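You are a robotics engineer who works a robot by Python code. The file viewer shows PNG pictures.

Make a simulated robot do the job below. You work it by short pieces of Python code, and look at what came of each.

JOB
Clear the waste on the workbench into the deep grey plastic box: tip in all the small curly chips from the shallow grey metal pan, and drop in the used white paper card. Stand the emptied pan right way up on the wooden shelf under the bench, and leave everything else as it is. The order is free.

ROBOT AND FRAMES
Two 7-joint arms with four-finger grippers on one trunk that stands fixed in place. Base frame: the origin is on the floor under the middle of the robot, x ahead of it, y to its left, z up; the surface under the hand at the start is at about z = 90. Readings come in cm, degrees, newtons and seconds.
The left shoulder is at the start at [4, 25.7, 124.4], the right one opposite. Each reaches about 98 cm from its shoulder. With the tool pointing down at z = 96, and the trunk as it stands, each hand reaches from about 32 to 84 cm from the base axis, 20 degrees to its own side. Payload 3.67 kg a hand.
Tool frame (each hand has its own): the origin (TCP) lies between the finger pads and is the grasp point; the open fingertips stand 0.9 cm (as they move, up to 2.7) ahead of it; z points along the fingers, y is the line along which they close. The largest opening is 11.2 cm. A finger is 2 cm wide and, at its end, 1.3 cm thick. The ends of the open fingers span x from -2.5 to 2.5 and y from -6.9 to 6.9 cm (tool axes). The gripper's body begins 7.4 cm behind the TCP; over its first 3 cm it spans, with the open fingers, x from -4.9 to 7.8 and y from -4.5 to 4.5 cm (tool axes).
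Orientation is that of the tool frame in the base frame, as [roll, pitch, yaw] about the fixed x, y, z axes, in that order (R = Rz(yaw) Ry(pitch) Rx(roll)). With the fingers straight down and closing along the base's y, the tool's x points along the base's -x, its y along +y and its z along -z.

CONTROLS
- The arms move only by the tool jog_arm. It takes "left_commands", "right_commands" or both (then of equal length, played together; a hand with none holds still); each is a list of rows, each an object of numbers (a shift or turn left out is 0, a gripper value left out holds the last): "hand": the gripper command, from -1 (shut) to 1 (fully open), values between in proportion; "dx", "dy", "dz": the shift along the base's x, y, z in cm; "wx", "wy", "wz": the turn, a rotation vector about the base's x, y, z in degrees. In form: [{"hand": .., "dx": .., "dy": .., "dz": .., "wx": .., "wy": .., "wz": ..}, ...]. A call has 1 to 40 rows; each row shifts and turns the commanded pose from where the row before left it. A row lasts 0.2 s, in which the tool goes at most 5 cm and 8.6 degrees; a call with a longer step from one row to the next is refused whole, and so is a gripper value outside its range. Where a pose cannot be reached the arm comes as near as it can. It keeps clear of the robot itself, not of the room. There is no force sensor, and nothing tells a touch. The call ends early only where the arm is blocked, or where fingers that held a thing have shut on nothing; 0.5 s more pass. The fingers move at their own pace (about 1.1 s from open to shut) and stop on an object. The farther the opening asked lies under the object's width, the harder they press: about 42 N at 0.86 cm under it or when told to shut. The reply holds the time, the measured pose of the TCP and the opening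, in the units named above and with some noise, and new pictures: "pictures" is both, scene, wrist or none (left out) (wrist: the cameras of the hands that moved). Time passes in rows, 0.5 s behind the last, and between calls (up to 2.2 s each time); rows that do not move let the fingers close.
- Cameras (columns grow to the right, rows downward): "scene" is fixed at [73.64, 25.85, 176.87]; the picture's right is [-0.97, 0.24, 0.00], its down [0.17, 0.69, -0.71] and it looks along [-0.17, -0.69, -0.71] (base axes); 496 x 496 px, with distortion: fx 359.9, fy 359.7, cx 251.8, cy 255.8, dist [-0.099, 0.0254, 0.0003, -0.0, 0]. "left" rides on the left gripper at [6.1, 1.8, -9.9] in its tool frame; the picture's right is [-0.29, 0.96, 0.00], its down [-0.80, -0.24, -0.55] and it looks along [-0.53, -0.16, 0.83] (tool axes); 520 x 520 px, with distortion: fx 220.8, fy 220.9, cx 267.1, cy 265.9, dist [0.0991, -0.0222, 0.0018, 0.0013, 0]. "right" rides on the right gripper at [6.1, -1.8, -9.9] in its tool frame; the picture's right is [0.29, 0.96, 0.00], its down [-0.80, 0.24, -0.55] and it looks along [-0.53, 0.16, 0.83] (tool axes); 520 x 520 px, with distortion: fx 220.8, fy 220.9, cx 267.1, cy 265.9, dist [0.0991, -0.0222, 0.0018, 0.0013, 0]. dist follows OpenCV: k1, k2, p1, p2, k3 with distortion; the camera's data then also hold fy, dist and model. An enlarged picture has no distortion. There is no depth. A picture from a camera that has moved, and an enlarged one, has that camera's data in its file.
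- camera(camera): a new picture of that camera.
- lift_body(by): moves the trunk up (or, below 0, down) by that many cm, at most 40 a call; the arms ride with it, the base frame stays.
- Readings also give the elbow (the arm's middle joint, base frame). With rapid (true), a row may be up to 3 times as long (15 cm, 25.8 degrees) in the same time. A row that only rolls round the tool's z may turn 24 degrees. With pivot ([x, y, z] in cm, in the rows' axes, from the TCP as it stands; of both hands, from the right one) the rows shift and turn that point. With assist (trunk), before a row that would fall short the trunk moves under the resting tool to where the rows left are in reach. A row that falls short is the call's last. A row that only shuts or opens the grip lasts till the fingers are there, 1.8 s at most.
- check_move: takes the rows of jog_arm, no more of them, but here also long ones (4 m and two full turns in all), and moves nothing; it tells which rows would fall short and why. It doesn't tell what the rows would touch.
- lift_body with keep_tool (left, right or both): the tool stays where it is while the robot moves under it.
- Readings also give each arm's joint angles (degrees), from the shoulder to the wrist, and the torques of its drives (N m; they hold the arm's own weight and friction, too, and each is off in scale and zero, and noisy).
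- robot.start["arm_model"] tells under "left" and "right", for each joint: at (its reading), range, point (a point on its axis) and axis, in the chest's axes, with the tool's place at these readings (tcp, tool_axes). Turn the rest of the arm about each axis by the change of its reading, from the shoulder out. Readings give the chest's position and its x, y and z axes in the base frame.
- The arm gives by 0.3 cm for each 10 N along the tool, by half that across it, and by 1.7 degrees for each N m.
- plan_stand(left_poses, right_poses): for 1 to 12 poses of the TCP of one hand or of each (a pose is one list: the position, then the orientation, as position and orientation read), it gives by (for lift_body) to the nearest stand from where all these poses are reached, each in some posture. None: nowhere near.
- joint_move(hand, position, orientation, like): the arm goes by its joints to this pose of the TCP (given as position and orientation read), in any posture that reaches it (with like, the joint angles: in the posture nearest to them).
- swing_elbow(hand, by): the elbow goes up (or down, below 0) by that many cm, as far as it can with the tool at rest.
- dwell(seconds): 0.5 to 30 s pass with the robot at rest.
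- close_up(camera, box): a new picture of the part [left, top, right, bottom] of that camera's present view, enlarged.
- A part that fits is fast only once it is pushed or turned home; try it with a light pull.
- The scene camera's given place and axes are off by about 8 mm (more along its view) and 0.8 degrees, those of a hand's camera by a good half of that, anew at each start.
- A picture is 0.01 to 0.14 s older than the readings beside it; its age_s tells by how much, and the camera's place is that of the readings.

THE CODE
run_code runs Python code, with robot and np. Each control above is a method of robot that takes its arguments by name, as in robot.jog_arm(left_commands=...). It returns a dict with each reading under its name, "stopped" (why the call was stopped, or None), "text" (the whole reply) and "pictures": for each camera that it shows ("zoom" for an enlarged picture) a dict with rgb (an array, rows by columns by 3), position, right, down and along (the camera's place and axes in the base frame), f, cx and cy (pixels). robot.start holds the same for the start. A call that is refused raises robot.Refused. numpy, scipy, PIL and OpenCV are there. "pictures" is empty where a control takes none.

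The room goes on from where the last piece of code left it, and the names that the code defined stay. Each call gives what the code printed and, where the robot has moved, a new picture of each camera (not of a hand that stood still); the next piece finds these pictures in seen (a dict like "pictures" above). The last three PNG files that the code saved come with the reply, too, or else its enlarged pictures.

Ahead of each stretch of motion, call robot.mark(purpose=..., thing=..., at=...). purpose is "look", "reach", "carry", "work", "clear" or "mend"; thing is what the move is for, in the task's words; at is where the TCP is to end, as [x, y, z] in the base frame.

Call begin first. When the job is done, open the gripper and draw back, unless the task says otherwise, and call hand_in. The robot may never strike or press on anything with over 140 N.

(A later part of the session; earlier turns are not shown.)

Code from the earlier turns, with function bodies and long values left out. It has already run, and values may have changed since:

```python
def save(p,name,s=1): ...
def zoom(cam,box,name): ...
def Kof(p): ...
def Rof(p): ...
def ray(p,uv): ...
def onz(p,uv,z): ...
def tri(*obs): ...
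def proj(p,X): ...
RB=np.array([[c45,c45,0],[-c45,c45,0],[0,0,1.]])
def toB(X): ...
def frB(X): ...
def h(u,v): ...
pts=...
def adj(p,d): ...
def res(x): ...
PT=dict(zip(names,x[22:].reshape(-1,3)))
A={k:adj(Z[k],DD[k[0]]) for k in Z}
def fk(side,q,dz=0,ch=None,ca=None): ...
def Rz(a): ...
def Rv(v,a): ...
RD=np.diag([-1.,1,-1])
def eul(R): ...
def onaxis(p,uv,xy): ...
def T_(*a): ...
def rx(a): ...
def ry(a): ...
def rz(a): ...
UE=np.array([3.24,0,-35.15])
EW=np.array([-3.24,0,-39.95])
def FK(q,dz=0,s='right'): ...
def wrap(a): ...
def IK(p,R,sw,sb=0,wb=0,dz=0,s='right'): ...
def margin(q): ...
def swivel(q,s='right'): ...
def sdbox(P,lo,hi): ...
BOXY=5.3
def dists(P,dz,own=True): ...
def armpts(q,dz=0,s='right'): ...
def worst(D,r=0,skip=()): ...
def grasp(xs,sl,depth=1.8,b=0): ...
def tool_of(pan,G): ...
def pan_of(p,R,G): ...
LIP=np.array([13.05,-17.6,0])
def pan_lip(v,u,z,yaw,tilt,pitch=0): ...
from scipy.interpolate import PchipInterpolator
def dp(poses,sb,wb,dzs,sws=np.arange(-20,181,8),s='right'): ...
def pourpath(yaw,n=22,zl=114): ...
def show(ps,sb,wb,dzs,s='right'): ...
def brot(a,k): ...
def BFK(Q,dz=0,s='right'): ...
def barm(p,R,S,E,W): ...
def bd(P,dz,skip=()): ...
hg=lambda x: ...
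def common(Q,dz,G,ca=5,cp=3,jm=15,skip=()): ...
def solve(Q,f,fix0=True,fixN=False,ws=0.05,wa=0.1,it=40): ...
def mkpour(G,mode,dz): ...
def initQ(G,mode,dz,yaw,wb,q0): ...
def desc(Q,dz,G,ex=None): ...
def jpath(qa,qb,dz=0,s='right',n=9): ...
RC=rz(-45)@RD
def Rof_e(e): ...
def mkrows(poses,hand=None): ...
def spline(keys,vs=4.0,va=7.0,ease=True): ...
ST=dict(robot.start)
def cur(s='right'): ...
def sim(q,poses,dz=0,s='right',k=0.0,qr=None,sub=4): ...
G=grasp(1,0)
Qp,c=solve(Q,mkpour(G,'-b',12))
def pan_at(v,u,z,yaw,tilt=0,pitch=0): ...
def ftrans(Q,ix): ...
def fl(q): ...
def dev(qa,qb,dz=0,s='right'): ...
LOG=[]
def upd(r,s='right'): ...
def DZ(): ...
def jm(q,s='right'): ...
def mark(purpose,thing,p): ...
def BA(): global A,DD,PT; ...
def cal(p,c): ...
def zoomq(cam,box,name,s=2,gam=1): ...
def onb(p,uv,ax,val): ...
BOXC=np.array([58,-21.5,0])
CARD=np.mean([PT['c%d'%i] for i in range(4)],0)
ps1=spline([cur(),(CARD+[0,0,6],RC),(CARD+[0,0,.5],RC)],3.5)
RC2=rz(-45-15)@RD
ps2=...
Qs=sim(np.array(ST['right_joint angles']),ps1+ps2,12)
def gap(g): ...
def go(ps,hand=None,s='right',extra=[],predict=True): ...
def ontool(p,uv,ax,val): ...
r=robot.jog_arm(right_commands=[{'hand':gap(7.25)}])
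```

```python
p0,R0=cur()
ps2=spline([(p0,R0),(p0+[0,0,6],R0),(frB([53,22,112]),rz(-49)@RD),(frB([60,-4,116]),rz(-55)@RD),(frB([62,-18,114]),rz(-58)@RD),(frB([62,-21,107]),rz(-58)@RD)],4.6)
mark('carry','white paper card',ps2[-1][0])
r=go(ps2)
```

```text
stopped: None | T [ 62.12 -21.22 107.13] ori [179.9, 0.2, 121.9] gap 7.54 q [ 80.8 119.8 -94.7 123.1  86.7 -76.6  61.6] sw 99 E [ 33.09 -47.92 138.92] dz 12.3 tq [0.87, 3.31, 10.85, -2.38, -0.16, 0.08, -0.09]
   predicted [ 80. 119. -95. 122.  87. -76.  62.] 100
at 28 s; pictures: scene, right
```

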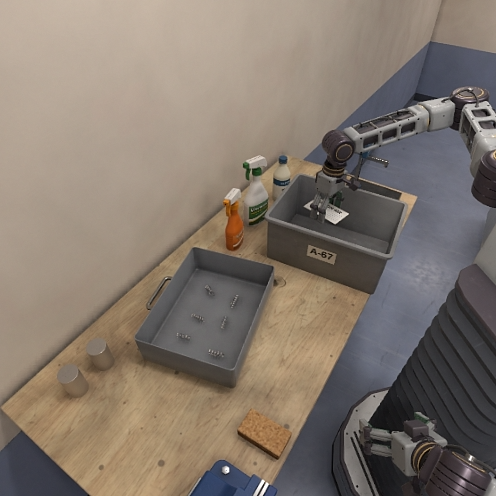

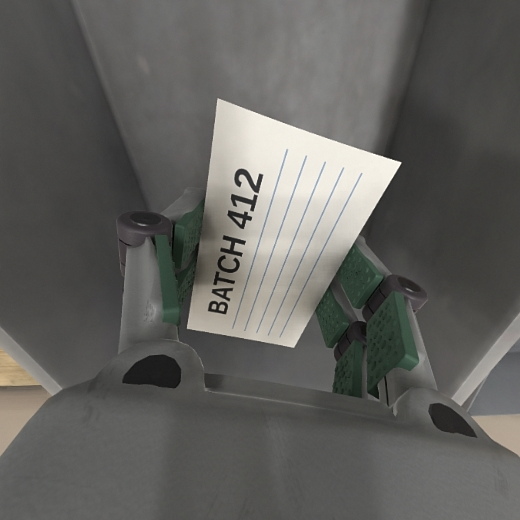

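```python
mark('clear','white paper card',cur()[0])
r=robot.jog_arm(right_commands=[{'hand':gap(9.5)}]);upd(r)
HP=np.array([[0,0,0,2.5],[0,0,-4,3.5],[0,0,-10,6],[7,-2,-12,3],[0,0,-15,5.5]]);AR=np.r_[6,6,6,7,[5.5]*5,6.5,HP[:,3]]
PAN0=((PT['pA']+PT['pB'])/2,rz(-45+14.15));l0=toB(PAN0[0]+PAN0[1]@LIP);print(l0)
def dense(K,fpose,vs=4.0,va=7.0,ease=True):
    K=np.array(K,float);ks=[fpose(k) for k in K]
    def step(a,b): return max(np.linalg.norm(a[0]-b[0])/vs,np.degrees(np.arccos(np.clip((np.trace(a[1].T@b[1])-1)/2,-1,1)))/va)
    t=np.r_[0,np.cumsum([step(a,b)+1e-6 for a,b in zip(ks,ks[1:])])];f=PchipInterpolator(t,K);tt=np.linspace(0,t[-1],200);ps=[fpose(k) for k in f(tt)]
    s=np.r_[0,np.cumsum([step(a,b) for a,b in zip(ps,ps[1:])])];n=max(1,int(np.ceil(s[-1]+ease)));w=np.ones(n)
    if ease and n>2: w[0]=w[-1]=.5
    return [fpose(k) for k in f(np.interp(np.r_[0,np.cumsum(w)]/w.sum()*s[-1],s,tt))]
KP=[[*l0,14.15,0],[77,8,106,17,0],[72,5,116,26,3],[66,-6,121,26,25],[62,-14,121,18,55],[58,-18,117,12,82],[58,-18,115,5,100],[58,-18,120,-3,120],[58,-19,127,-8,138]]
for xs in [1]:
    G=grasp(xs,0,2.0);g=tool_of(PAN0,G);p0,R0=cur()
    ps3=spline([(p0,R0),(p0+[0,0,6],rz(-8)@R0),(frB([62,-8,116]),rz(-25)@R0),(frB([62,12,113]),rz(8)@g[1]),(g[0]+[0,0,7],g[1]),g],4.6)
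    Q3=sim(np.array(ST['right_joint angles']),ps3,12.3)
    ps4=dense(KP,lambda k:tool_of(pan_lip(*k),G));Q4=sim(Q3[-1],ps4,12.3);desc(Q4[::2],12.3,G,LIP)
```

```text
stopped: None | T [ 62.06 -21.44 107.19] ori [179.9, 0.1, 121.9] gap 9.48 q [ 80.8 119.9 -94.7 123.1  86.8 -76.7  61.5] sw 99 E [ 33.39 -47.94 138.83] dz 12.3 tq [1.35, 2.87, 10.64, -2.62, -0.07, 0.02, -0.15]
[79.45  7.21 99.88]
0 [ 73  52 -90  90  79 -77 160] sw 91 E [ 55 -17 130] W [ 62  21 120] T [62 21 98] [ 79   7 100] a [ 1.   0.2 -0. ] c [ 0. -0.  1.] (5.4, 'top') (-0.2, 'top')
1 [ 76  54 -88  97  81 -82 162] sw 89 E [ 56 -18 131] W [ 60  21 125] T [ 60  21 103] [ 77   8 105] a [1.  0.3 0. ] c [-0. -0.  1.] (10.7, 'top') (5.1, 'top')
2 [ 80  60 -85 109  84 -87 162] sw 88 E [ 56 -22 133] W [ 56  18 132] T [ 56  19 110] [ 75   7 111] a [0.9 0.4 0. ] c [ 0. -0.  1.] (17.0, 'top') (8.5, 'orange')
3 [ 84  68 -82 120  90 -90 161] sw 87 E [ 54 -26 135] W [ 53  14 137] T [ 52  15 115] [ 72   5 116] a [0.9 0.4 0. ] c [ 0.  -0.1  1. ] (18.5, 'chest') (6.0, 'box')
4 [ 86  81 -76 130 100 -87 159] sw 86 E [ 51 -33 137] W [ 51   6 143] T [ 49  10 121] [ 69   0 119] a [ 0.9  0.4 -0. ] c [ 0.1 -0.2  1. ] (18.9, 'box') (3.0, 'box')
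5 [ 90  99 -73 137 114 -82 149] sw 86 E [ 44 -42 138] W [ 51  -3 146] T [ 47   4 126] [ 66  -5 121] a [ 0.9  0.4 -0. ] c [ 0.2 -0.3  0.9] (18.6, 'box') (3.0, 'box')
6 [ 95 116 -74 139 129 -79 137] sw 83 E [ 35 -48 136] W [ 51 -13 148] T [ 46  -1 130] [ 64 -10 121] a [0.9 0.4 0. ] c [ 0.2 -0.5  0.8] (19.1, 'chest') (4.3, 'box')
7 [101 129 -77 138 141 -78 129] sw 78 E [ 28 -50 134] W [ 52 -21 147] T [ 46  -5 133] [ 63 -13 121] a [ 0.9  0.3 -0. ] c [ 0.3 -0.7  0.7] (17.3, 'chest') (5.8, 'box')
8 [107 142 -82 137 150 -81 122] sw 72 E [ 21 -50 129] W [ 51 -29 145] T [ 45 -10 135] [ 61 -16 120] a [1.  0.3 0. ] c [ 0.2 -0.9  0.5] (14.8, 'chest') (7.2, 'box')
9 [140 147 -95 131 143 -97 136] sw 43 E [ 24 -43 115] W [ 52 -34 143] T [ 46 -14 136] [ 61 -17 120] a [ 1.   0.3 -0. ] c [ 0.3 -0.9  0.3] (10.2, 'box') (8.2, 'box')
10 [145 147 -97 123 145 -97 134] sw 38 E [ 26 -42 114] W [ 55 -38 140] T [ 50 -17 137] [ 64 -18 120] a [ 1.   0.3 -0. ] c [ 0.2 -1.   0.1] (7.8, 'box') (7.4, 'green')
11 [153 147 -97 116 145 -99 136] sw 30 E [ 28 -39 112] W [ 57 -43 139] T [ 53 -21 139] [ 67 -20 121] a [1.  0.2 0. ] c [ 0.2 -1.   0. ] (4.6, 'box') (5.8, 'green')
12 [163 147 -91 112 145 -99 143] sw 17 E [ 31 -36 110] W [ 55 -48 140] T [ 53 -26 143] [ 67 -24 126] a [1.  0.1 0. ] c [ 0.1 -1.  -0.2] (1.3, 'box') (10.2, 'green')
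13 [168 147 -85 109 152 -95 148] sw 9 E [ 32 -35 110] W [ 53 -52 139] T [ 51 -32 148] [ 65 -26 132] a [1.  0.1 0.1] c [ 0.1 -0.9 -0.4] (-0.2, 'box') (16.8, 'green')
14 [168 147 -82 107 157 -89 147] sw 7 E [ 32 -35 110] W [ 52 -54 139] T [ 50 -35 150] [ 65 -28 136] a [1.  0.  0.1] c [ 0.1 -0.9 -0.5] (-0.1, 'box') (21.2, 'green')
at 29 s; pictures: scene, right
```

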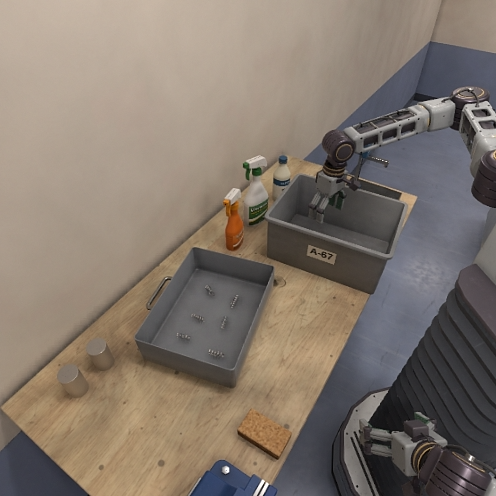

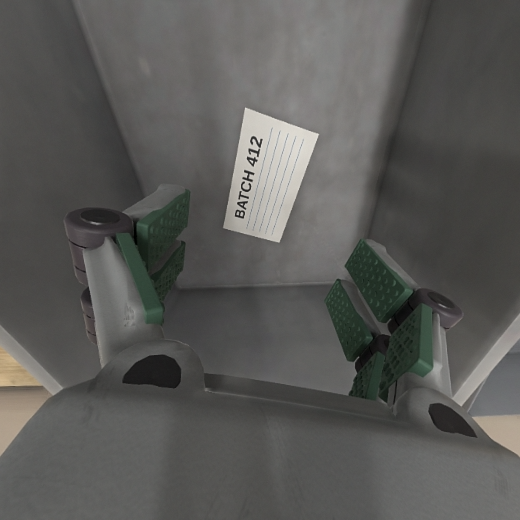

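```python
def nullv(Q,dz=0):
    out=[]
    for q in Q:
        t,Rt,S,E,W,ax=FK(q,dz);o=np.array([S,S,S,E,W,W,W]);J=np.r_[np.cross(ax,t-o).T/30,ax.T];out.append(np.linalg.svd(J)[2][-1])
    return np.array(out)
def Bnull(Q):
    R1=brot(-Q[:,0],1);R2=R1@brot(-Q[:,1],0);Rs=R2@brot(-Q[:,2],2);E=Rs@UE;Re=Rs@brot(-Q[:,3],1);W=E+Re@EW;R5=Re@brot(-Q[:,4],2);R6=R5@brot(-Q[:,5],1)
    n=W/np.linalg.norm(W,axis=1)[:,None]
    def sol(a,b,c): return np.stack([(np.cross(b,c)*n).sum(1),(np.cross(c,a)*n).sum(1),(np.cross(a,b)*n).sum(1)],1),(np.cross(a,b)*c).sum(1)[:,None]
    s,ds=sol(-R1[:,:,1],-R1[:,:,0],-R2[:,:,2]);w,dw=sol(-Re[:,:,2],-R5[:,:,1],-R6[:,:,2]);v=np.c_[s*dw,np.zeros(len(Q)),-w*ds]
    return v/np.linalg.norm(v,axis=1)[:,None]
def solve2(Q,f,wn,fix0=True,fixN=False,ws=0.05,wa=0.1,it=60,brk=()):
    N,m=Q.shape;I=np.eye(N);d2=np.diff(I,2,axis=0)
    for b in brk: d2[max(b-1,0):b+1]=0
    D1=np.kron(np.diff(I,axis=0),np.eye(m))*ws;D2=np.kron(d2,np.eye(m))*wa;Hs=D1.T@D1+D2.T@D2
    fr=np.ones((N,m),bool);fr[0]=not fix0;fr[-1]=not fixN;fr=fr.ravel();lam=.1;isb=np.isin(np.arange(N-1),brk)
    def pair(Qa,Qb,ix):
        a=BFK(Qa);b=BFK(Qb);k=isb[ix][:,None]
        return np.c_[((Bnull((Qa+Qb)/2)*(Qb-Qa)).sum(1)*wn)[:,None]*~k,(a[0]-b[0])*3*k,(a[1]-b[1]).reshape(-1,9)*80*k]
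    cost=lambda Q:(f(Q,np.arange(N))**2).sum()+Q.ravel()@Hs@Q.ravel()+(pair(Q[:-1],Q[1:],np.arange(N-1))**2).sum();c=cost(Q)
    for k in range(it):
        QQ=(Q[:,None]+np.r_[np.zeros((1,m)),np.eye(m)*.02][None]).reshape(-1,m);r=f(QQ,np.repeat(np.arange(N),m+1)).reshape(N,m+1,-1);J=(r[:,1:]-r[:,:1])/.02
        H=Hs.copy();g=Hs@Q.ravel()+np.einsum('nik,nk->ni',J,r[:,0]).ravel()
        for i in range(N): H[i*m:i*m+m,i*m:i*m+m]+=J[i]@J[i].T
        PP=(np.c_[Q[:-1],Q[1:]][:,None]+np.r_[np.zeros((1,2*m)),np.eye(2*m)*.02][None]).reshape(-1,2*m);r=pair(PP[:,:m],PP[:,m:],np.repeat(np.arange(N-1),2*m+1)).reshape(N-1,2*m+1,-1);J=(r[:,1:]-r[:,:1])/.02
        for i in range(N-1): H[i*m:i*m+2*m,i*m:i*m+2*m]+=J[i]@J[i].T;g[i*m:i*m+2*m]+=J[i]@r[i,0]
        for tr in range(10):
            d=np.zeros(N*m);d[fr]=-np.linalg.solve(H[fr][:,fr]+lam*np.eye(fr.sum()),g[fr]);c2=cost(Q+d.reshape(N,m))
            if c2<c: break
            lam*=4
        else: break
        Q=Q+d.reshape(N,m);lam/=3;dc=c-c2;c=c2
        if dc<2e-5*c: break
    return Q,c
TIL=np.array([0,0,0,5,15,15,30,45,60,80,95,110,125,137.])
G=grasp(1,0,2.0)
best=None
for sb_,tl in [(3,[0,0,0,5,5,15,30,45,60,80,95,110,125,137.]),(4,[0,0,0,5,15,15,30,45,60,80,95,110,125,137.]),(5,[0,0,0,5,15,30,30,45,60,80,95,110,125,137.])]:
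    TIL=np.array(tl);T0=np.array([0,1,2,5,20,40,60,80,95,110,125,137,148.]);tt=TIL.copy();tt[:3]=[0,1,2]
    Q=np.array([np.interp(tt,T0,Qp[:,j]) for j in range(7)]).T;Q[:sb_+1]=Q4[[0,2,4,6,8,10][:sb_+1]];Q[0]=Q3[-1]
    for wn in [.2,1,3]: Q,c=solve2(Q,mkpour(G,'-b',12.3),wn,brk=(sb_,))
    print(sb_,c)
    if best is None or c<best[0]: best=(c,Q,TIL,sb_)
    desc(Q,12.3,G,LIP)
```

```text
3 176.27299435711825
0 [ 73  52 -90  90  79 -77 160] sw 91 E [ 55 -17 130] W [ 62  21 120] T [62 21 98] [ 79   7 100] a [ 1.   0.2 -0. ] c [ 0. -0.  1.] (5.4, 'top') (-0.2, 'top')
1 [ 77  56 -89  96  81 -81 142] sw 90 E [ 56 -19 132] W [ 62  20 125] T [ 62  20 103] [ 82  12 105] a [0.8 0.6 0. ] c [-0. -0.  1.] (10.2, 'top') (4.6, 'top')
2 [ 77  67 -89 106  82 -81 123] sw 91 E [ 54 -26 133] W [ 61  13 126] T [ 61  13 104] [ 83  13 106] a [ 0.6  0.8 -0. ] c [ 0. -0.  1.] (11.8, 'top') (6.2, 'top')
3 [ 76  80 -89 120  86 -78 105] sw 93 E [ 51 -33 134] W [ 57   6 127] T [ 56   7 105] [ 77  13 105] a [ 0.3  0.9 -0. ] c [ 0.1 -0.   1. ] (8.3, 'box') (5.0, 'top')
4 [ 16  67 -23 120  74 -95 101] sw 72 E [ 48 -33 123] W [ 57   6 127] T [ 56   7 105] [ 77  13 105] a [0.3 0.9 0. ] c [ 0.1 -0.   1. ] (7.8, 'box') (5.0, 'top')
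5 [ -1  81 -11 127  90 -82 104] sw 86 E [ 48 -38 131] W [ 55   2 127] T [ 50   4 105] [ 71   9 103] a [0.4 0.9 0. ] c [ 0.2 -0.1  1. ] (5.8, 'box') (2.9, 'box')
6 [-22  76  14 129 102 -78 112] sw 81 E [ 45 -40 128] W [ 55  -1 128] T [ 46   6 109] [ 67   7 102] a [0.6 0.8 0. ] c [ 0.4 -0.3  0.9] (7.5, 'box') (2.8, 'box')
7 [-27  56  45 130 112 -92 129] sw 57 E [ 38 -41 120] W [ 59 -12 138] T [ 51   2 122] [ 69  -3 111] a [0.9 0.5 0. ] c [ 0.4 -0.6  0.7] (4.5, 'box') (2.7, 'box')
8 [ -27   36   74  130  120 -101  141] sw 36 E [ 29 -40 113] W [ 55 -30 142] T [ 53 -11 131] [ 67 -20 116] a [ 1.   0.1 -0. ] c [ 0.1 -0.9  0.5] (4.0, 'box') (2.8, 'box')
9 [ -23   25   87  131  137 -101  146] sw 24 E [ 25 -36 109] W [ 50 -39 140] T [ 47 -17 137] [ 61 -20 120] a [ 1.   0.1 -0. ] c [ 0.1 -1.   0.2] (5.5, 'box') (9.2, 'box')
10 [ -19   15   90  130  143 -101  144] sw 19 E [ 22 -31 105] W [ 47 -42 134] T [ 46 -20 136] [ 59 -20 118] a [ 1.   0.1 -0. ] c [ 0.1 -1.  -0.1] (5.2, 'box') (9.8, 'box')
11 [-14   5  92 129 147 -98 142] sw 15 E [ 19 -26 103] W [ 45 -44 128] T [ 45 -23 136] [ 58 -19 118] a [ 1. -0. -0.] c [-0.  -0.9 -0.3] (4.5, 'box') (9.9, 'box')
12 [-10   1  95 130 150 -89 142] sw 10 E [ 19 -22 102] W [ 43 -44 126] T [ 45 -26 138] [ 59 -19 123] a [ 1.  -0.1 -0. ] c [-0.1 -0.8 -0.6] (4.0, 'box') (12.7, 'green')
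13 [ -6   1  97 131 153 -80 144] sw 6 E [ 21 -21 102] W [ 42 -44 126] T [ 45 -29 142] [ 59 -20 128] a [ 1.  -0.2 -0. ] c [-0.1 -0.7 -0.7] (3.6, 'box') (15.4, 'green')
4 167.14338784412533
0 [ 73  52 -90  90  79 -77 160] sw 91 E [ 55 -17 130] W [ 62  21 120] T [62 21 98] [ 79   7 100] a [ 1.   0.2 -0. ] c [ 0. -0.  1.] (5.4, 'top') (-0.2, 'top')
1 [ 77  56 -88  95  81 -81 145] sw 90 E [ 56 -19 131] W [ 62  20 125] T [ 62  20 103] [ 82  11 105] a [0.9 0.5 0. ] c [-0. -0.  1.] (10.3, 'top') (4.6, 'top')
2 [ 78  65 -88 104  83 -82 129] sw 91 E [ 55 -25 133] W [ 62  14 127] T [ 62  14 105] [ 84  11 107] a [ 0.7  0.7 -0. ] c [ 0. -0.  1.] (12.5, 'top') (5.7, 'orange')
3 [ 77  77 -87 115  88 -80 113] sw 92 E [ 52 -32 134] W [ 60   7 128] T [ 58   8 106] [ 80  10 107] a [ 0.5  0.9 -0. ] c [ 0.1 -0.   1. ] (10.1, 'box') (4.4, 'box')
4 [ 74  91 -89 129  96 -76  96] sw 95 E [ 48 -38 136] W [ 55   0 128] T [ 49   2 106] [ 70  10 104] a [0.3 1.  0. ] c [ 0.2 -0.1  1. ] (5.0, 'box') (3.0, 'box')
5 [ -2  94 -14 129  98 -73  96] sw 99 E [ 48 -38 138] W [ 55   0 128] T [ 49   2 106] [ 70  10 104] a [0.3 1.  0. ] c [ 0.2 -0.1  1. ] (5.0, 'box') (2.9, 'box')
6 [-24  79  18 129 106 -80 112] sw 82 E [ 46 -40 130] W [ 56  -1 131] T [ 47   6 111] [ 67   7 104] a [0.6 0.8 0. ] c [ 0.4 -0.3  0.9] (9.1, 'box') (2.9, 'box')
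7 [-28  56  46 130 112 -92 129] sw 58 E [ 38 -41 120] W [ 59 -12 138] T [ 51   1 123] [ 69  -4 111] a [0.9 0.5 0. ] c [ 0.4 -0.6  0.7] (4.8, 'box') (2.8, 'box')
8 [ -28   37   74  130  121 -101  140] sw 37 E [ 29 -40 113] W [ 55 -30 142] T [ 52 -11 131] [ 67 -20 116] a [ 1.   0.1 -0. ] c [ 0.1 -0.9  0.5] (4.2, 'box') (2.9, 'box')
9 [ -23   26   87  131  138 -101  146] sw 25 E [ 25 -37 109] W [ 49 -39 141] T [ 47 -17 137] [ 60 -21 120] a [ 1.   0.1 -0. ] c [ 0.1 -1.   0.2] (5.7, 'box') (9.6, 'box')
10 [ -20   15   90  130  144 -101  144] sw 20 E [ 22 -32 105] W [ 47 -43 134] T [ 46 -21 136] [ 58 -20 119] a [ 1.   0.1 -0. ] c [ 0.1 -1.  -0.1] (5.3, 'box') (10.0, 'box')
11 [-15   5  92 129 147 -98 141] sw 15 E [ 19 -26 103] W [ 45 -44 128] T [ 45 -23 136] [ 58 -19 118] a [ 1. -0. -0.] c [-0.  -0.9 -0.3] (4.5, 'box') (9.8, 'box')
12 [-10   1  95 130 150 -89 142] sw 10 E [ 19 -23 102] W [ 43 -44 126] T [ 45 -26 138] [ 59 -19 123] a [ 1.  -0.1 -0. ] c [-0.1 -0.8 -0.6] (4.0, 'box') (12.6, 'green')
13 [ -6   1  97 131 153 -80 144] sw 6 E [ 20 -21 102] W [ 42 -44 126] T [ 45 -29 142] [ 59 -20 128] a [ 1.  -0.2 -0. ] c [-0.1 -0.7 -0.7] (3.6, 'box') (15.4, 'green')
5 181.17486231740935
0 [ 73  52 -90  90  79 -77 160] sw 91 E [ 55 -17 130] W [ 62  21 120] T [62 21 98] [ 79   7 100] a [ 1.   0.2 -0. ] c [ 0. -0.  1.] (5.4, 'top') (-0.2, 'top')
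1 [ 76  54 -88  94  81 -81 155] sw 90 E [ 56 -18 131] W [ 62  21 125] T [ 62  21 103] [ 81   9 105] a [0.9 0.3 0. ] c [-0. -0.  1.] (10.3, 'top') (4.6, 'top')
2 [ 78  60 -87  99  83 -84 150] sw 89 E [ 55 -21 133] W [ 62  18 128] T [ 62  18 106] [ 82   7 108] a [ 0.9  0.4 -0. ] c [ 0. -0.  1.] (13.5, 'top') (6.4, 'orange')
3 [ 79  67 -84 106  88 -83 144] sw 89 E [ 55 -26 134] W [ 62  13 132] T [ 61  15 110] [ 81   6 110] a [ 0.9  0.5 -0. ] c [ 0.  -0.1  1. ] (17.4, 'top') (5.4, 'orange')
4 [ 80  79 -80 115  99 -80 137] sw 88 E [ 52 -32 135] W [ 61   7 136] T [ 58  12 115] [ 78   4 112] a [ 0.8  0.6 -0. ] c [ 0.1 -0.2  1. ] (16.4, 'box') (4.4, 'box')
5 [ 82  94 -77 125 116 -74 130] sw 89 E [ 47 -40 137] W [ 59  -2 140] T [ 53   7 121] [ 73   1 114] a [ 0.8  0.6 -0. ] c [ 0.3 -0.4  0.9] (16.6, 'box') (4.8, 'box')
6 [-35  84  42 125 112 -78 132] sw 83 E [ 47 -39 134] W [ 59  -2 140] T [ 53   7 121] [ 73   1 114] a [ 0.8  0.6 -0. ] c [ 0.3 -0.4  0.9] (16.4, 'gauge2') (4.8, 'box')
7 [-31  58  61 129 118 -94 140] sw 55 E [ 38 -42 122] W [ 58 -16 145] T [ 52  -2 130] [ 70 -10 119] a [ 0.9  0.4 -0. ] c [ 0.3 -0.7  0.7] (7.2, 'box') (2.9, 'box')
8 [ -29   39   79  130  124 -101  144] sw 37 E [ 30 -41 114] W [ 54 -31 145] T [ 52 -12 134] [ 66 -21 119] a [ 1.   0.1 -0. ] c [ 0.1 -0.9  0.5] (4.3, 'box') (4.5, 'green')
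9 [ -24   27   88  131  139 -101  147] sw 25 E [ 26 -37 109] W [ 49 -39 142] T [ 47 -17 138] [ 60 -21 121] a [ 1.   0.1 -0. ] c [ 0.1 -1.   0.2] (5.7, 'box') (10.6, 'box')
10 [ -20   15   90  130  144 -101  144] sw 20 E [ 22 -32 106] W [ 47 -43 134] T [ 45 -21 136] [ 58 -20 119] a [ 1.   0.1 -0. ] c [ 0.1 -1.  -0.1] (5.4, 'box') (10.0, 'box')
11 [-15   5  92 129 147 -98 141] sw 15 E [ 19 -26 103] W [ 45 -44 128] T [ 45 -23 136] [ 58 -19 118] a [ 1. -0. -0.] c [-0.  -0.9 -0.3] (4.6, 'box') (9.7, 'box')
12 [-10   1  95 130 151 -89 142] sw 11 E [ 19 -23 102] W [ 43 -44 126] T [ 45 -26 138] [ 59 -19 123] a [ 1.  -0.1 -0. ] c [-0.1 -0.8 -0.6] (4.1, 'box') (12.6, 'green')
13 [ -7   1  97 131 153 -80 144] sw 7 E [ 20 -21 102] W [ 42 -44 126] T [ 45 -29 142] [ 59 -20 128] a [ 1.  -0.2 -0. ] c [-0.1 -0.7 -0.7] (3.7, 'box') (15.3, 'green')
at 29 s; pictures: none, as the robot has not moved
```

```python
TIL=np.array([32,32,45,58,70,82,94,106,118,128,138.])
def mkpour2(G,dz):
    ex=np.array([(1,-17.6,0),(25,-17.6,0.)])
    def f(Q,ix):
        r,o,Rp,p,R,E,W=common(Q,dz,G,ca=6,cp=5.5,jm=13);t=TIL[ix+1];tr=np.radians(t)
        gt=np.c_[0*tr+.04,-np.sin(tr),-np.cos(tr)];r.append((-Rp[:,2,:]-gt)*80)
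        X=o[:,None]+np.einsum('nij,kj->nki',Rp,ex);B=(X@RB-BOXC)@rz(BOXY)
        w=np.where(t>=80,2,np.where(t>=65,.8,np.where(t>=40,.25,.1)))[:,None]
        r+=[hg(np.abs(B[...,0])-12.3)*w,hg(np.abs(B[...,1]-3)-2.5)*w,hg(X[:,:1,2]-112)*(t>=80)[:,None]*.3]
        return np.concatenate(r,1)
    return f
Qb=best[1];Q=np.array([np.interp(TIL[1:],[30,45,60,80,95,110,125,137],Q[6:,j]) for j in range(7)]).T
Qpour,c=solve2(Q,mkpour2(G,12.3),3,fix0=False);print(c);desc(Qpour,12.3,G,LIP)
qa=Q4[5];print(dev(qa,Qpour[0],12.3));desc(np.linspace(qa,Qpour[0],7),12.3,G,LIP)
ps5=dense(Qpour,lambda q:FK(q,12.3)[:2],3,4);Q5=sim(Qpour[0],ps5,12.3);print(len(ps5));desc(Q5[::4],12.3,G,LIP)
print(robot.check_move(right_commands=mkrows(ps3)+mkrows(ps4[:6]))['text']);desc(Q3[::2],12.3,G)
```

```text
108.83517288207294
0 [ -39   75   84  131  131 -102  159] sw 60 E [ 43 -42 132] W [ 51 -14 159] T [ 46  -3 140] [ 64 -13 132] a [ 0.9  0.3 -0. ] c [ 0.2 -0.5  0.8] (15.3, 'gauge3') (13.0, 'orange')
1 [ -35   63   88  131  136 -102  159] sw 47 E [ 39 -44 126] W [ 51 -22 158] T [ 46  -7 142] [ 62 -17 130] a [ 1.   0.3 -0. ] c [ 0.2 -0.7  0.7] (11.3, 'box') (14.1, 'orange')
2 [ -32   50   90  131  139 -102  155] sw 37 E [ 34 -43 120] W [ 51 -30 153] T [ 46 -12 142] [ 60 -19 127] a [ 1.   0.2 -0. ] c [ 0.2 -0.8  0.5] (6.3, 'box') (12.8, 'box')
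3 [ -29   35   89  132  140 -102  149] sw 31 E [ 28 -41 113] W [ 50 -36 146] T [ 45 -15 139] [ 59 -20 122] a [ 1.   0.2 -0. ] c [ 0.2 -0.9  0.3] (5.7, 'box') (9.5, 'box')
4 [ -26   20   87  132  140 -103  143] sw 27 E [ 22 -36 108] W [ 49 -40 138] T [ 46 -18 135] [ 58 -21 117] a [ 1.   0.1 -0. ] c [ 0.1 -1.   0.1] (7.1, 'box') (6.4, 'box')
5 [ -23   10   88  131  141 -102  139] sw 24 E [ 18 -31 105] W [ 46 -42 131] T [ 45 -20 133] [ 58 -20 115] a [ 1.  0. -0.] c [ 0.  -1.  -0.1] (6.5, 'box') (5.5, 'box')
6 [-20   5  91 130 146 -97 140] sw 20 E [ 17 -28 104] W [ 45 -44 129] T [ 45 -22 135] [ 57 -20 117] a [ 1. -0. -0.] c [-0.  -1.  -0.3] (5.8, 'chest') (7.5, 'box')
7 [-16   4  93 130 151 -90 142] sw 16 E [ 18 -26 103] W [ 43 -44 128] T [ 45 -25 138] [ 58 -19 121] a [ 1.  -0.1 -0. ] c [-0.1 -0.9 -0.5] (5.4, 'chest') (12.2, 'box')
8 [-13   3  94 132 153 -81 144] sw 13 E [ 19 -25 103] W [ 43 -44 128] T [ 45 -26 142] [ 59 -19 126] a [ 1.  -0.1 -0. ] c [-0.1 -0.8 -0.6] (5.1, 'box') (14.3, 'green')
9 [ -9   3  95 133 155 -74 145] sw 9 E [ 20 -23 102] W [ 42 -43 129] T [ 45 -28 145] [ 59 -19 131] a [ 1.  -0.1 -0. ] c [-0.1 -0.7 -0.7] (4.6, 'box') (17.3, 'green')
(4.0, 0.0)
0 [ 82  64 -84 115  87 -89 161] sw 87 E [ 55 -24 134] W [ 54  16 135] T [ 54  17 112] [ 73   6 114] a [ 0.9  0.4 -0. ] c [ 0. -0.  1.] (18.0, 'chest') (7.3, 'box')
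1 [ 62  66 -56 118  94 -91 161] sw 76 E [ 54 -26 130] W [ 55  13 138] T [ 51  17 117] [ 70   6 113] a [ 0.9  0.4 -0.1] c [ 0.2 -0.2  1. ] (14.7, 'box') (9.5, 'box')
2 [ 42  68 -28 120 102 -93 160] sw 68 E [ 52 -30 128] W [ 57   7 142] T [ 51  14 122] [ 68   3 115] a [ 0.9  0.4 -0.2] c [ 0.3 -0.3  0.9] (12.0, 'box') (7.6, 'orange')
3 [ 22  70   0 123 109 -96 160] sw 63 E [ 50 -33 127] W [ 58   1 146] T [ 51  10 127] [ 68  -1 118] a [ 0.9  0.3 -0.2] c [ 0.3 -0.4  0.8] (10.9, 'box') (4.1, 'orange')
4 [  1  72  28 126 116 -98 160] sw 61 E [ 47 -37 127] W [ 58  -6 150] T [ 51   5 132] [ 67  -6 121] a [ 0.9  0.3 -0.2] c [ 0.3 -0.5  0.8] (11.5, 'box') (6.4, 'orange')
5 [ -19   73   56  128  123 -100  159] sw 60 E [ 45 -40 129] W [ 55 -11 154] T [ 49   0 136] [ 66 -11 126] a [ 0.9  0.3 -0.1] c [ 0.3 -0.5  0.8] (13.6, 'gauge3') (7.8, 'orange')
6 [ -39   75   84  131  131 -102  159] sw 60 E [ 43 -42 132] W [ 51 -14 159] T [ 46  -3 140] [ 64 -13 132] a [ 0.9  0.3 -0. ] c [ 0.2 -0.5  0.8] (15.3, 'gauge3') (13.0, 'orange')
30
0 [ -39   75   84  131  131 -102  159] sw 60 E [ 43 -42 132] W [ 51 -14 159] T [ 46  -3 140] [ 64 -13 132] a [ 0.9  0.3 -0. ] c [ 0.2 -0.5  0.8] (15.3, 'gauge3') (13.0, 'orange')
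1 [ -35   63   88  131  136 -102  159] sw 47 E [ 39 -44 126] W [ 51 -22 158] T [ 46  -7 142] [ 62 -17 130] a [ 1.   0.3 -0. ] c [ 0.2 -0.7  0.7] (11.3, 'box') (14.1, 'orange')
2 [ -31   47   90  131  140 -102  154] sw 35 E [ 33 -43 118] W [ 51 -31 152] T [ 46 -13 141] [ 60 -20 126] a [ 1.   0.2 -0. ] c [ 0.2 -0.8  0.5] (5.6, 'box') (12.2, 'box')
3 [ -28   28   88  132  140 -103  146] sw 30 E [ 25 -39 111] W [ 50 -38 142] T [ 46 -17 137] [ 59 -21 120] a [ 1.   0.2 -0. ] c [ 0.2 -1.   0.2] (7.1, 'box') (8.0, 'box')
4 [ -24   13   88  131  141 -102  140] sw 25 E [ 19 -33 106] W [ 47 -42 133] T [ 45 -19 133] [ 58 -21 115] a [ 1.   0.1 -0. ] c [ 0.1 -1.   0. ] (7.0, 'box') (6.0, 'box')
5 [-20   5  90 130 145 -98 140] sw 21 E [ 17 -28 104] W [ 45 -44 129] T [ 45 -22 134] [ 57 -20 116] a [ 1. -0. -0.] c [-0.  -1.  -0.3] (5.8, 'chest') (7.0, 'box')
6 [-16   4  94 130 152 -88 143] sw 16 E [ 18 -26 103] W [ 43 -44 128] T [ 45 -25 139] [ 58 -19 122] a [ 1.  -0.1 -0. ] c [-0.1 -0.9 -0.5] (5.4, 'chest') (12.9, 'green')
7 [-10   3  95 133 155 -75 145] sw 10 E [ 20 -23 102] W [ 42 -43 129] T [ 45 -28 144] [ 59 -19 130] a [ 1.  -0.1 -0. ] c [-0.1 -0.7 -0.7] (4.8, 'box') (16.6, 'green')
every row is in reach
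0 [ 81 120 -95 123  87 -77  62] sw 99 E [ 33 -48 139] W [ 62 -21 130] T [ 62 -21 107]  a [0.2 1.  0. ] c [-0. -0.  1.] (-3.7, 'box') (-9.3, 'box')
1 [ 83 121 -87 123  91 -85  69] sw 95 E [ 33 -49 139] W [ 62 -21 135] T [ 62 -21 113]  a [0.4 0.9 0. ] c [-0. -0.  1.] (2.2, 'box') (-3.4, 'box')
2 [ 84 111 -83 124  92 -89  90] sw 92 E [ 38 -46 138] W [ 62 -14 138] T [ 62 -14 116]  a [0.5 0.8 0. ] c [-0. -0.  1.] (4.5, 'box') (-2.7, 'orange')
3 [ 84  98 -82 122  92 -91 112] sw 90 E [ 45 -41 137] W [ 62  -5 138] T [ 62  -5 116]  a [0.7 0.7 0. ] c [-0. -0.  1.] (4.9, 'box') (-3.3, 'orange')
4 [ 83  84 -82 117  90 -91 133] sw 89 E [ 50 -35 136] W [ 62   3 137] T [ 62   3 115]  a [0.8 0.6 0. ] c [-0.  0.  1.] (9.0, 'box') (-2.4, 'orange')
5 [ 83  70 -84 108  87 -90 151] sw 88 E [ 54 -27 135] W [ 62  12 135] T [ 62  12 113]  a [0.9 0.4 0. ] c [-0.  0.  1.] (16.1, 'box') (1.2, 'orange')
6 [ 80  58 -86  98  84 -87 160] sw 88 E [ 56 -20 133] W [ 62  19 131] T [ 62  19 108]  a [ 1.   0.3 -0. ] c [ 0. -0.  1.] (15.9, 'top') (5.4, 'orange')
7 [ 74  53 -89  92  80 -79 160] sw 90 E [ 56 -18 130] W [ 62  21 122] T [ 62  21 100]  a [1.  0.2 0. ] c [-0. -0.  1.] (7.6, 'top') (2.0, 'top')
at 29 s; pictures: scene
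```

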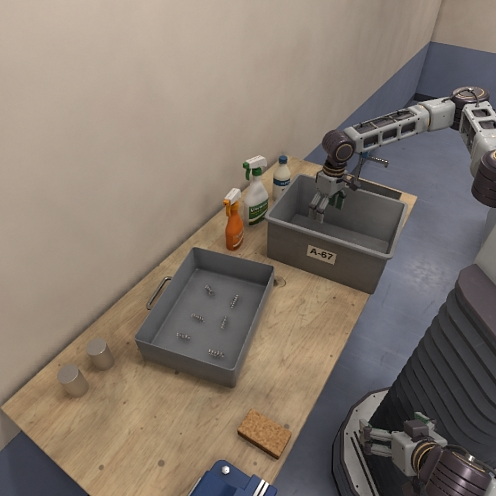

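```python
G=grasp(1,0,2.7);g=tool_of(PAN0,G);p0,R0=cur()
ps3=spline([(p0,R0),(p0+[0,0,6],rz(-8)@R0),(frB([62,-8,116]),rz(-25)@R0),(frB([62,12,113]),rz(8)@g[1]),(g[0]+[0,0,8],g[1]),g],4.6)
mark('reach','shallow grey metal pan',g[0])
r=go(ps3,gap(4.5))
zoomq('right',[80,60,480,460],'r_g3');zoomq('scene',[120,230,310,420],'s_g3');
```

```text
stopped: None | T [62.67 21.26 97.07] ori [-179.9, 0.1, 58.9] gap 4.46 q [ 72.9  52.1 -89.9  90.3  79.1 -76.7 160.6] sw 91 E [ 55.56 -17.52 129.4 ] dz 12.2 tq [23.01, 2.58, 11.66, -0.54, -0.1, -0.05, -0.08]
   predicted [ 72.  52. -90.  90.  79. -76. 160.] 91
at 33 s; pictures: scene, right, r_g3.png, s_g3.png
```

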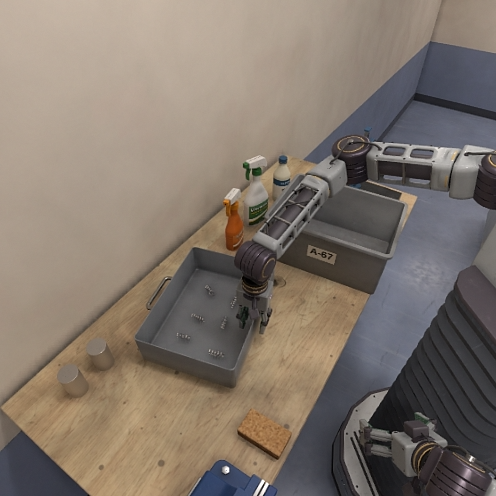

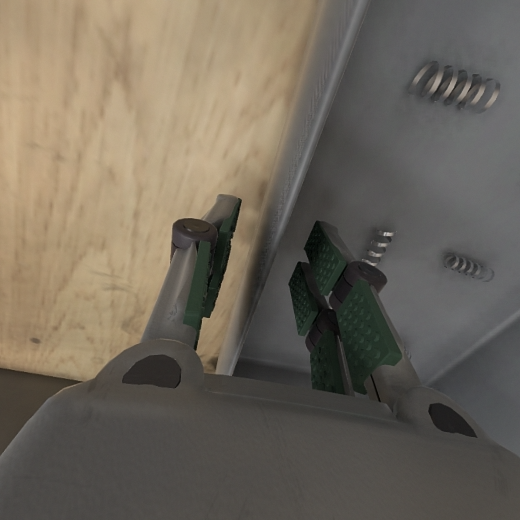

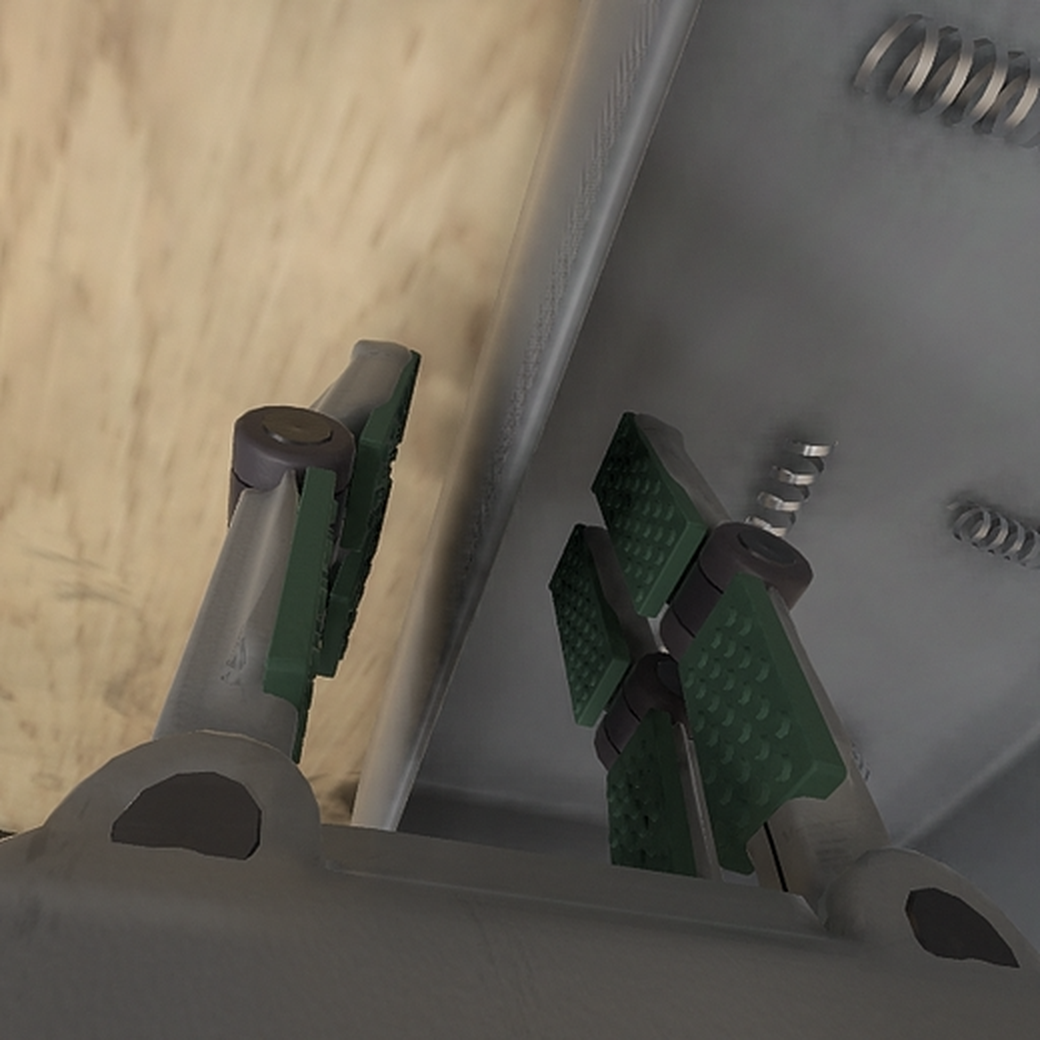

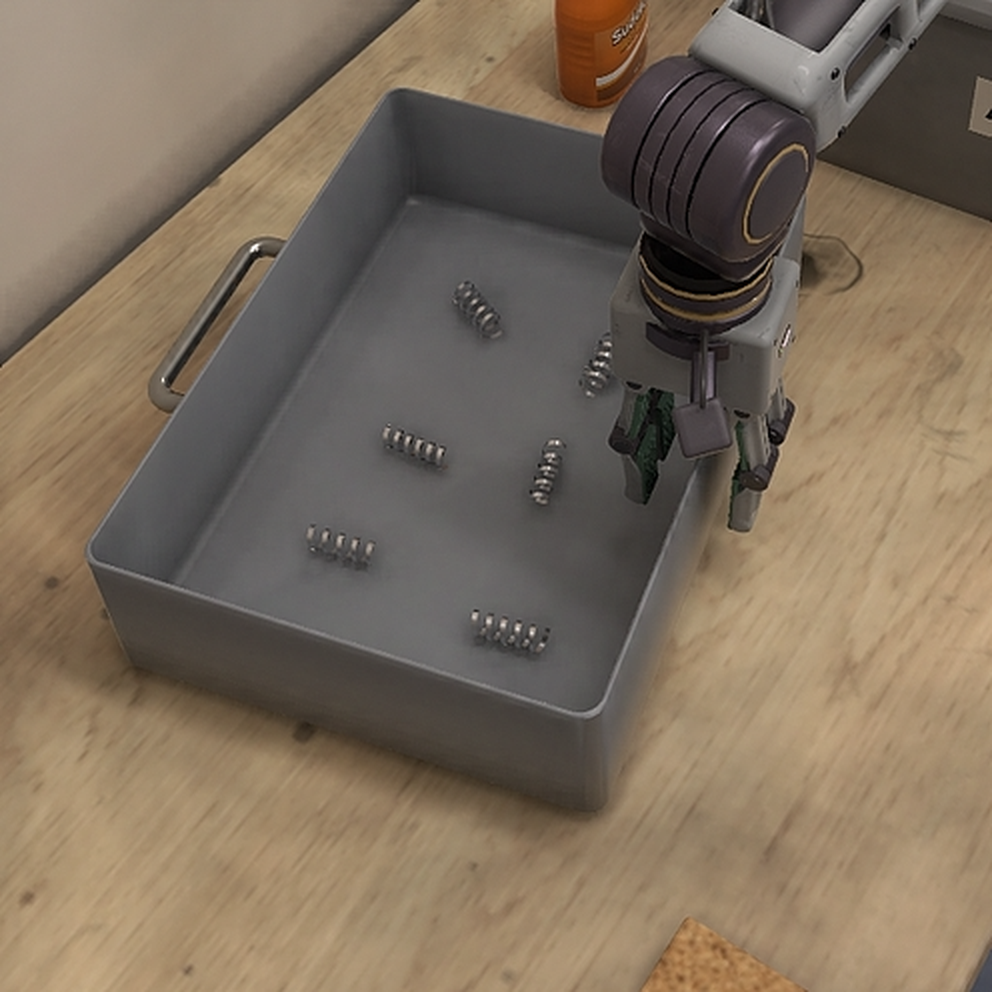

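```python
print([ontool(A['r_g3'],h(*uv),2,-2.8) for uv in [(685,0),(392,828)]])
p0,R0=cur()
ps=[(p0+frB([-dv,0,dz]),R0) for dv,dz in [(0,0),(0,.8),(0,2.3),(.3,4.2),(1,6),(1.5,7)]]
mark('carry','shallow grey metal pan',FK(Qpour[0],12.3)[0])
r=robot.jog_arm(right_commands=[{'hand':-1},{}]+mkrows(ps));upd(r)
zoomq('right',[80,60,480,460],'r_g4');zoomq('scene',[120,220,310,410],'s_g4');
```

```text
[array([ 7.94, -0.59, -2.8 ]), array([-5.34, -0.55, -2.8 ])]
stopped: None | T [ 61.14  21.48 104.11] ori [180.0, 0.1, 58.9] gap 0.74 q [ 76.6  54.3 -86.2  96.8  81.2 -83.7 163.8] sw 88 E [ 55.78 -18.35 131.07] dz 12.2 tq [22.3, 2.79, 12.08, -1.35, -0.12, 0.13, -0.09]
at 36 s; pictures: scene, right, r_g4.png, s_g4.png
```

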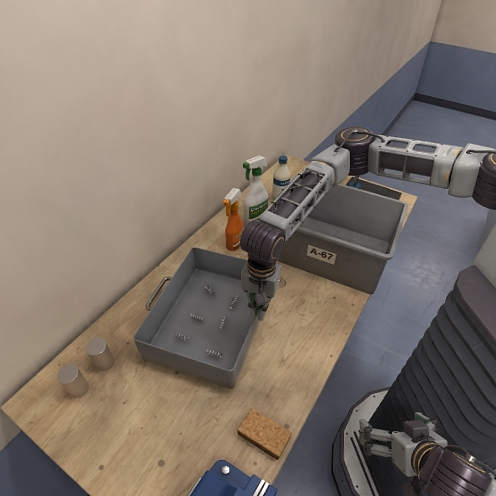

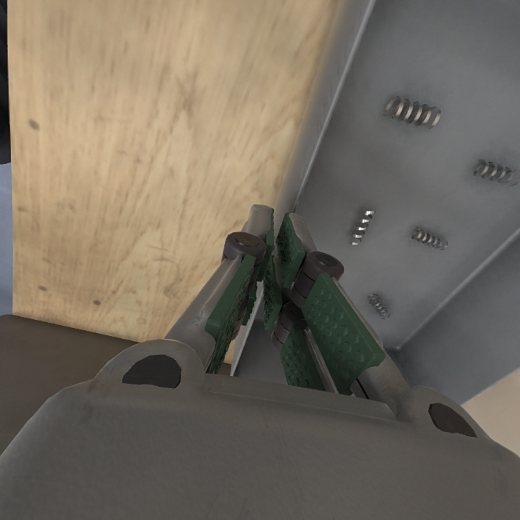

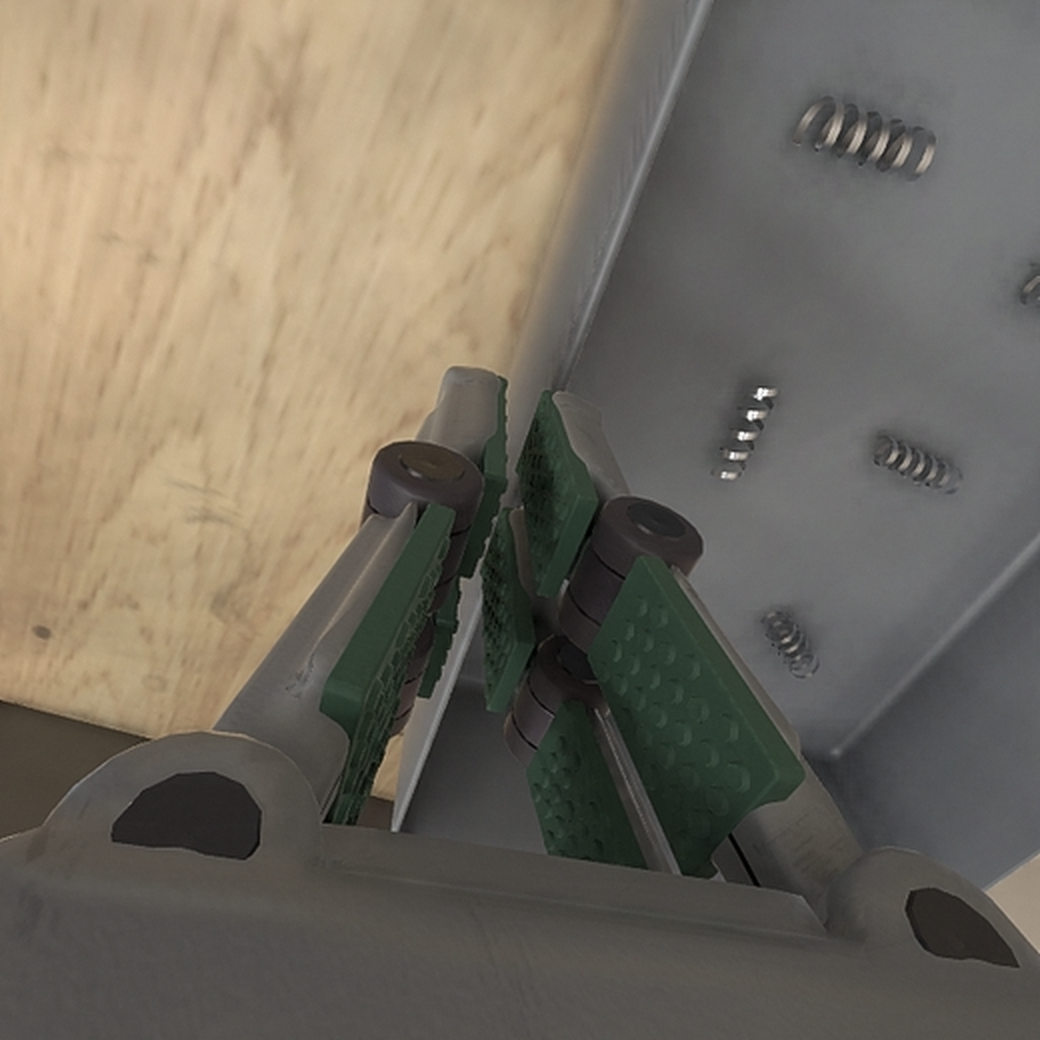

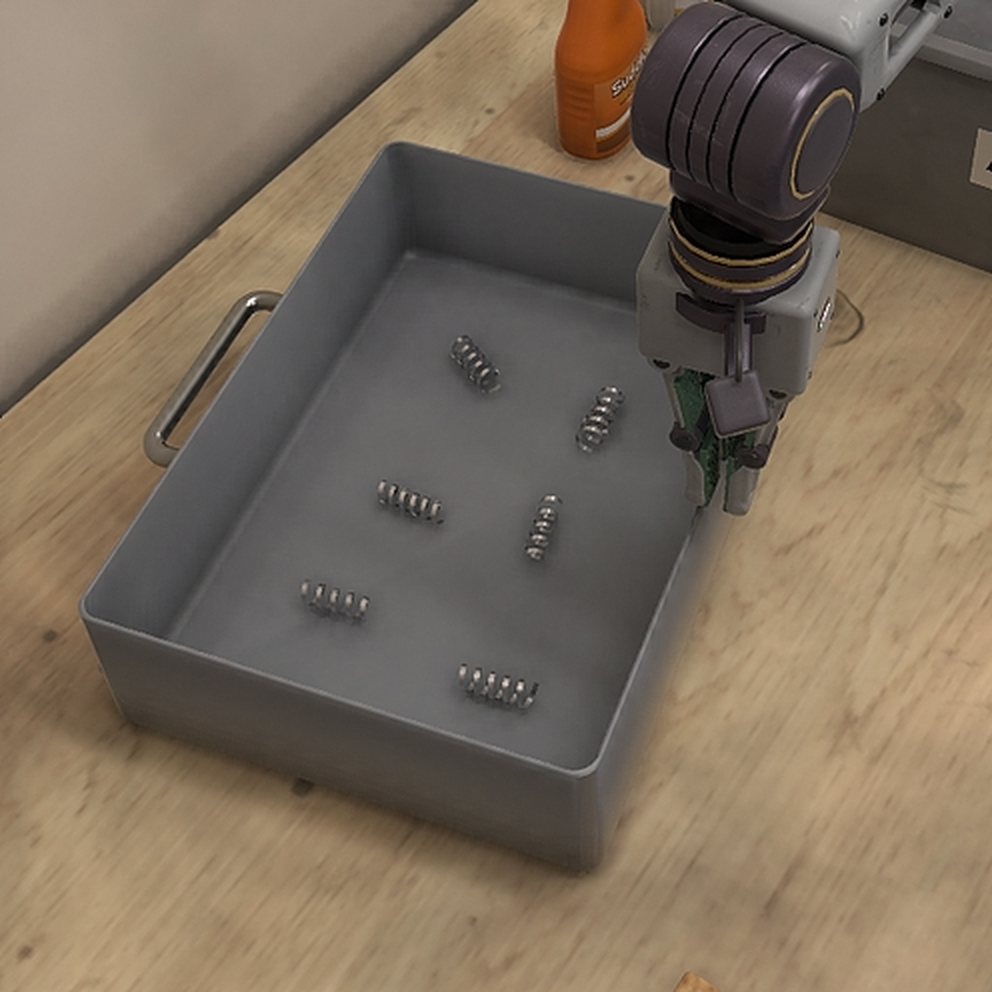

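```python
print(r['text'])
print([ontool(A['r_g4'],h(*uv),2,104.11-99.88) for uv in [(704,0),(568,372),(445,705),(397,826)]])
print([toB(onz(A['s_g3'],h(*uv),99.88)) for uv in [(600,714),(87,553),(395,88)]])
print([toB(onz(A['s_g4'],h(*uv),99.88)) for uv in [(591,776),(80,608),(393,142)]])
zoomq('right',[220,150,380,310],'r_g5',gam=.6);zoomq('right',[290,0,410,120],'r_g6',gam=.8);zoomq('scene',[235,285,285,335],'s_g5',gam=.7);
```

```text
t: 35.5
left_position: [38.22, 7.12, 100.09]
left_orientation: [179.5, 41.0, 82.0]
left_finger_gap: 11.2
left_joint angles: [-0.2, 28.1, -19.5, 124.8, -115.5, 90.6, 122.8]
left_joint torques: [17.6, 3.71, 6.74, 13.44, 1.18, -0.58, 0.21]
left_elbow: [6.58, 41.16, 105.01]
right_position: [58.42, -28.04, 104.11]
right_orientation: [180.0, 0.1, 58.9]
right_finger_gap: 0.74
right_joint angles: [76.6, 54.3, -86.2, 96.8, 81.2, -83.7, 163.8]
right_joint torques: [22.3, 2.79, 12.08, -1.35, -0.12, 0.13, -0.09]
right_elbow: [26.47, -52.42, 131.07]
right joints allow a turn about the tool's z of: [10.0, -330.0]
trunk travel left (down, up): [-48.5, 2.9]
chest position: [0.46, -0.08, 136.41]
chest axes: [[1.0, 0.0, -0.004], [0.0, 1.0, 0.0005], [0.004, -0.0005, 1.0]]
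[array([9.53, 1.04, 4.23]), array([2.59, 1.06, 4.23]), array([-9.45,  1.05,  4.23]), array([-16.98,   0.91,   4.23])]
[array([58.04, 37.96, 99.88]), array([83.78, 44.36, 99.88]), array([92.06, 10.28, 99.88])]
[array([58.14, 38.51, 99.88]), array([83.91, 44.57, 99.88]), array([91.99, 10.48, 99.88])]
at 36 s; pictures: r_g5.png, r_g6.png, s_g5.png
```

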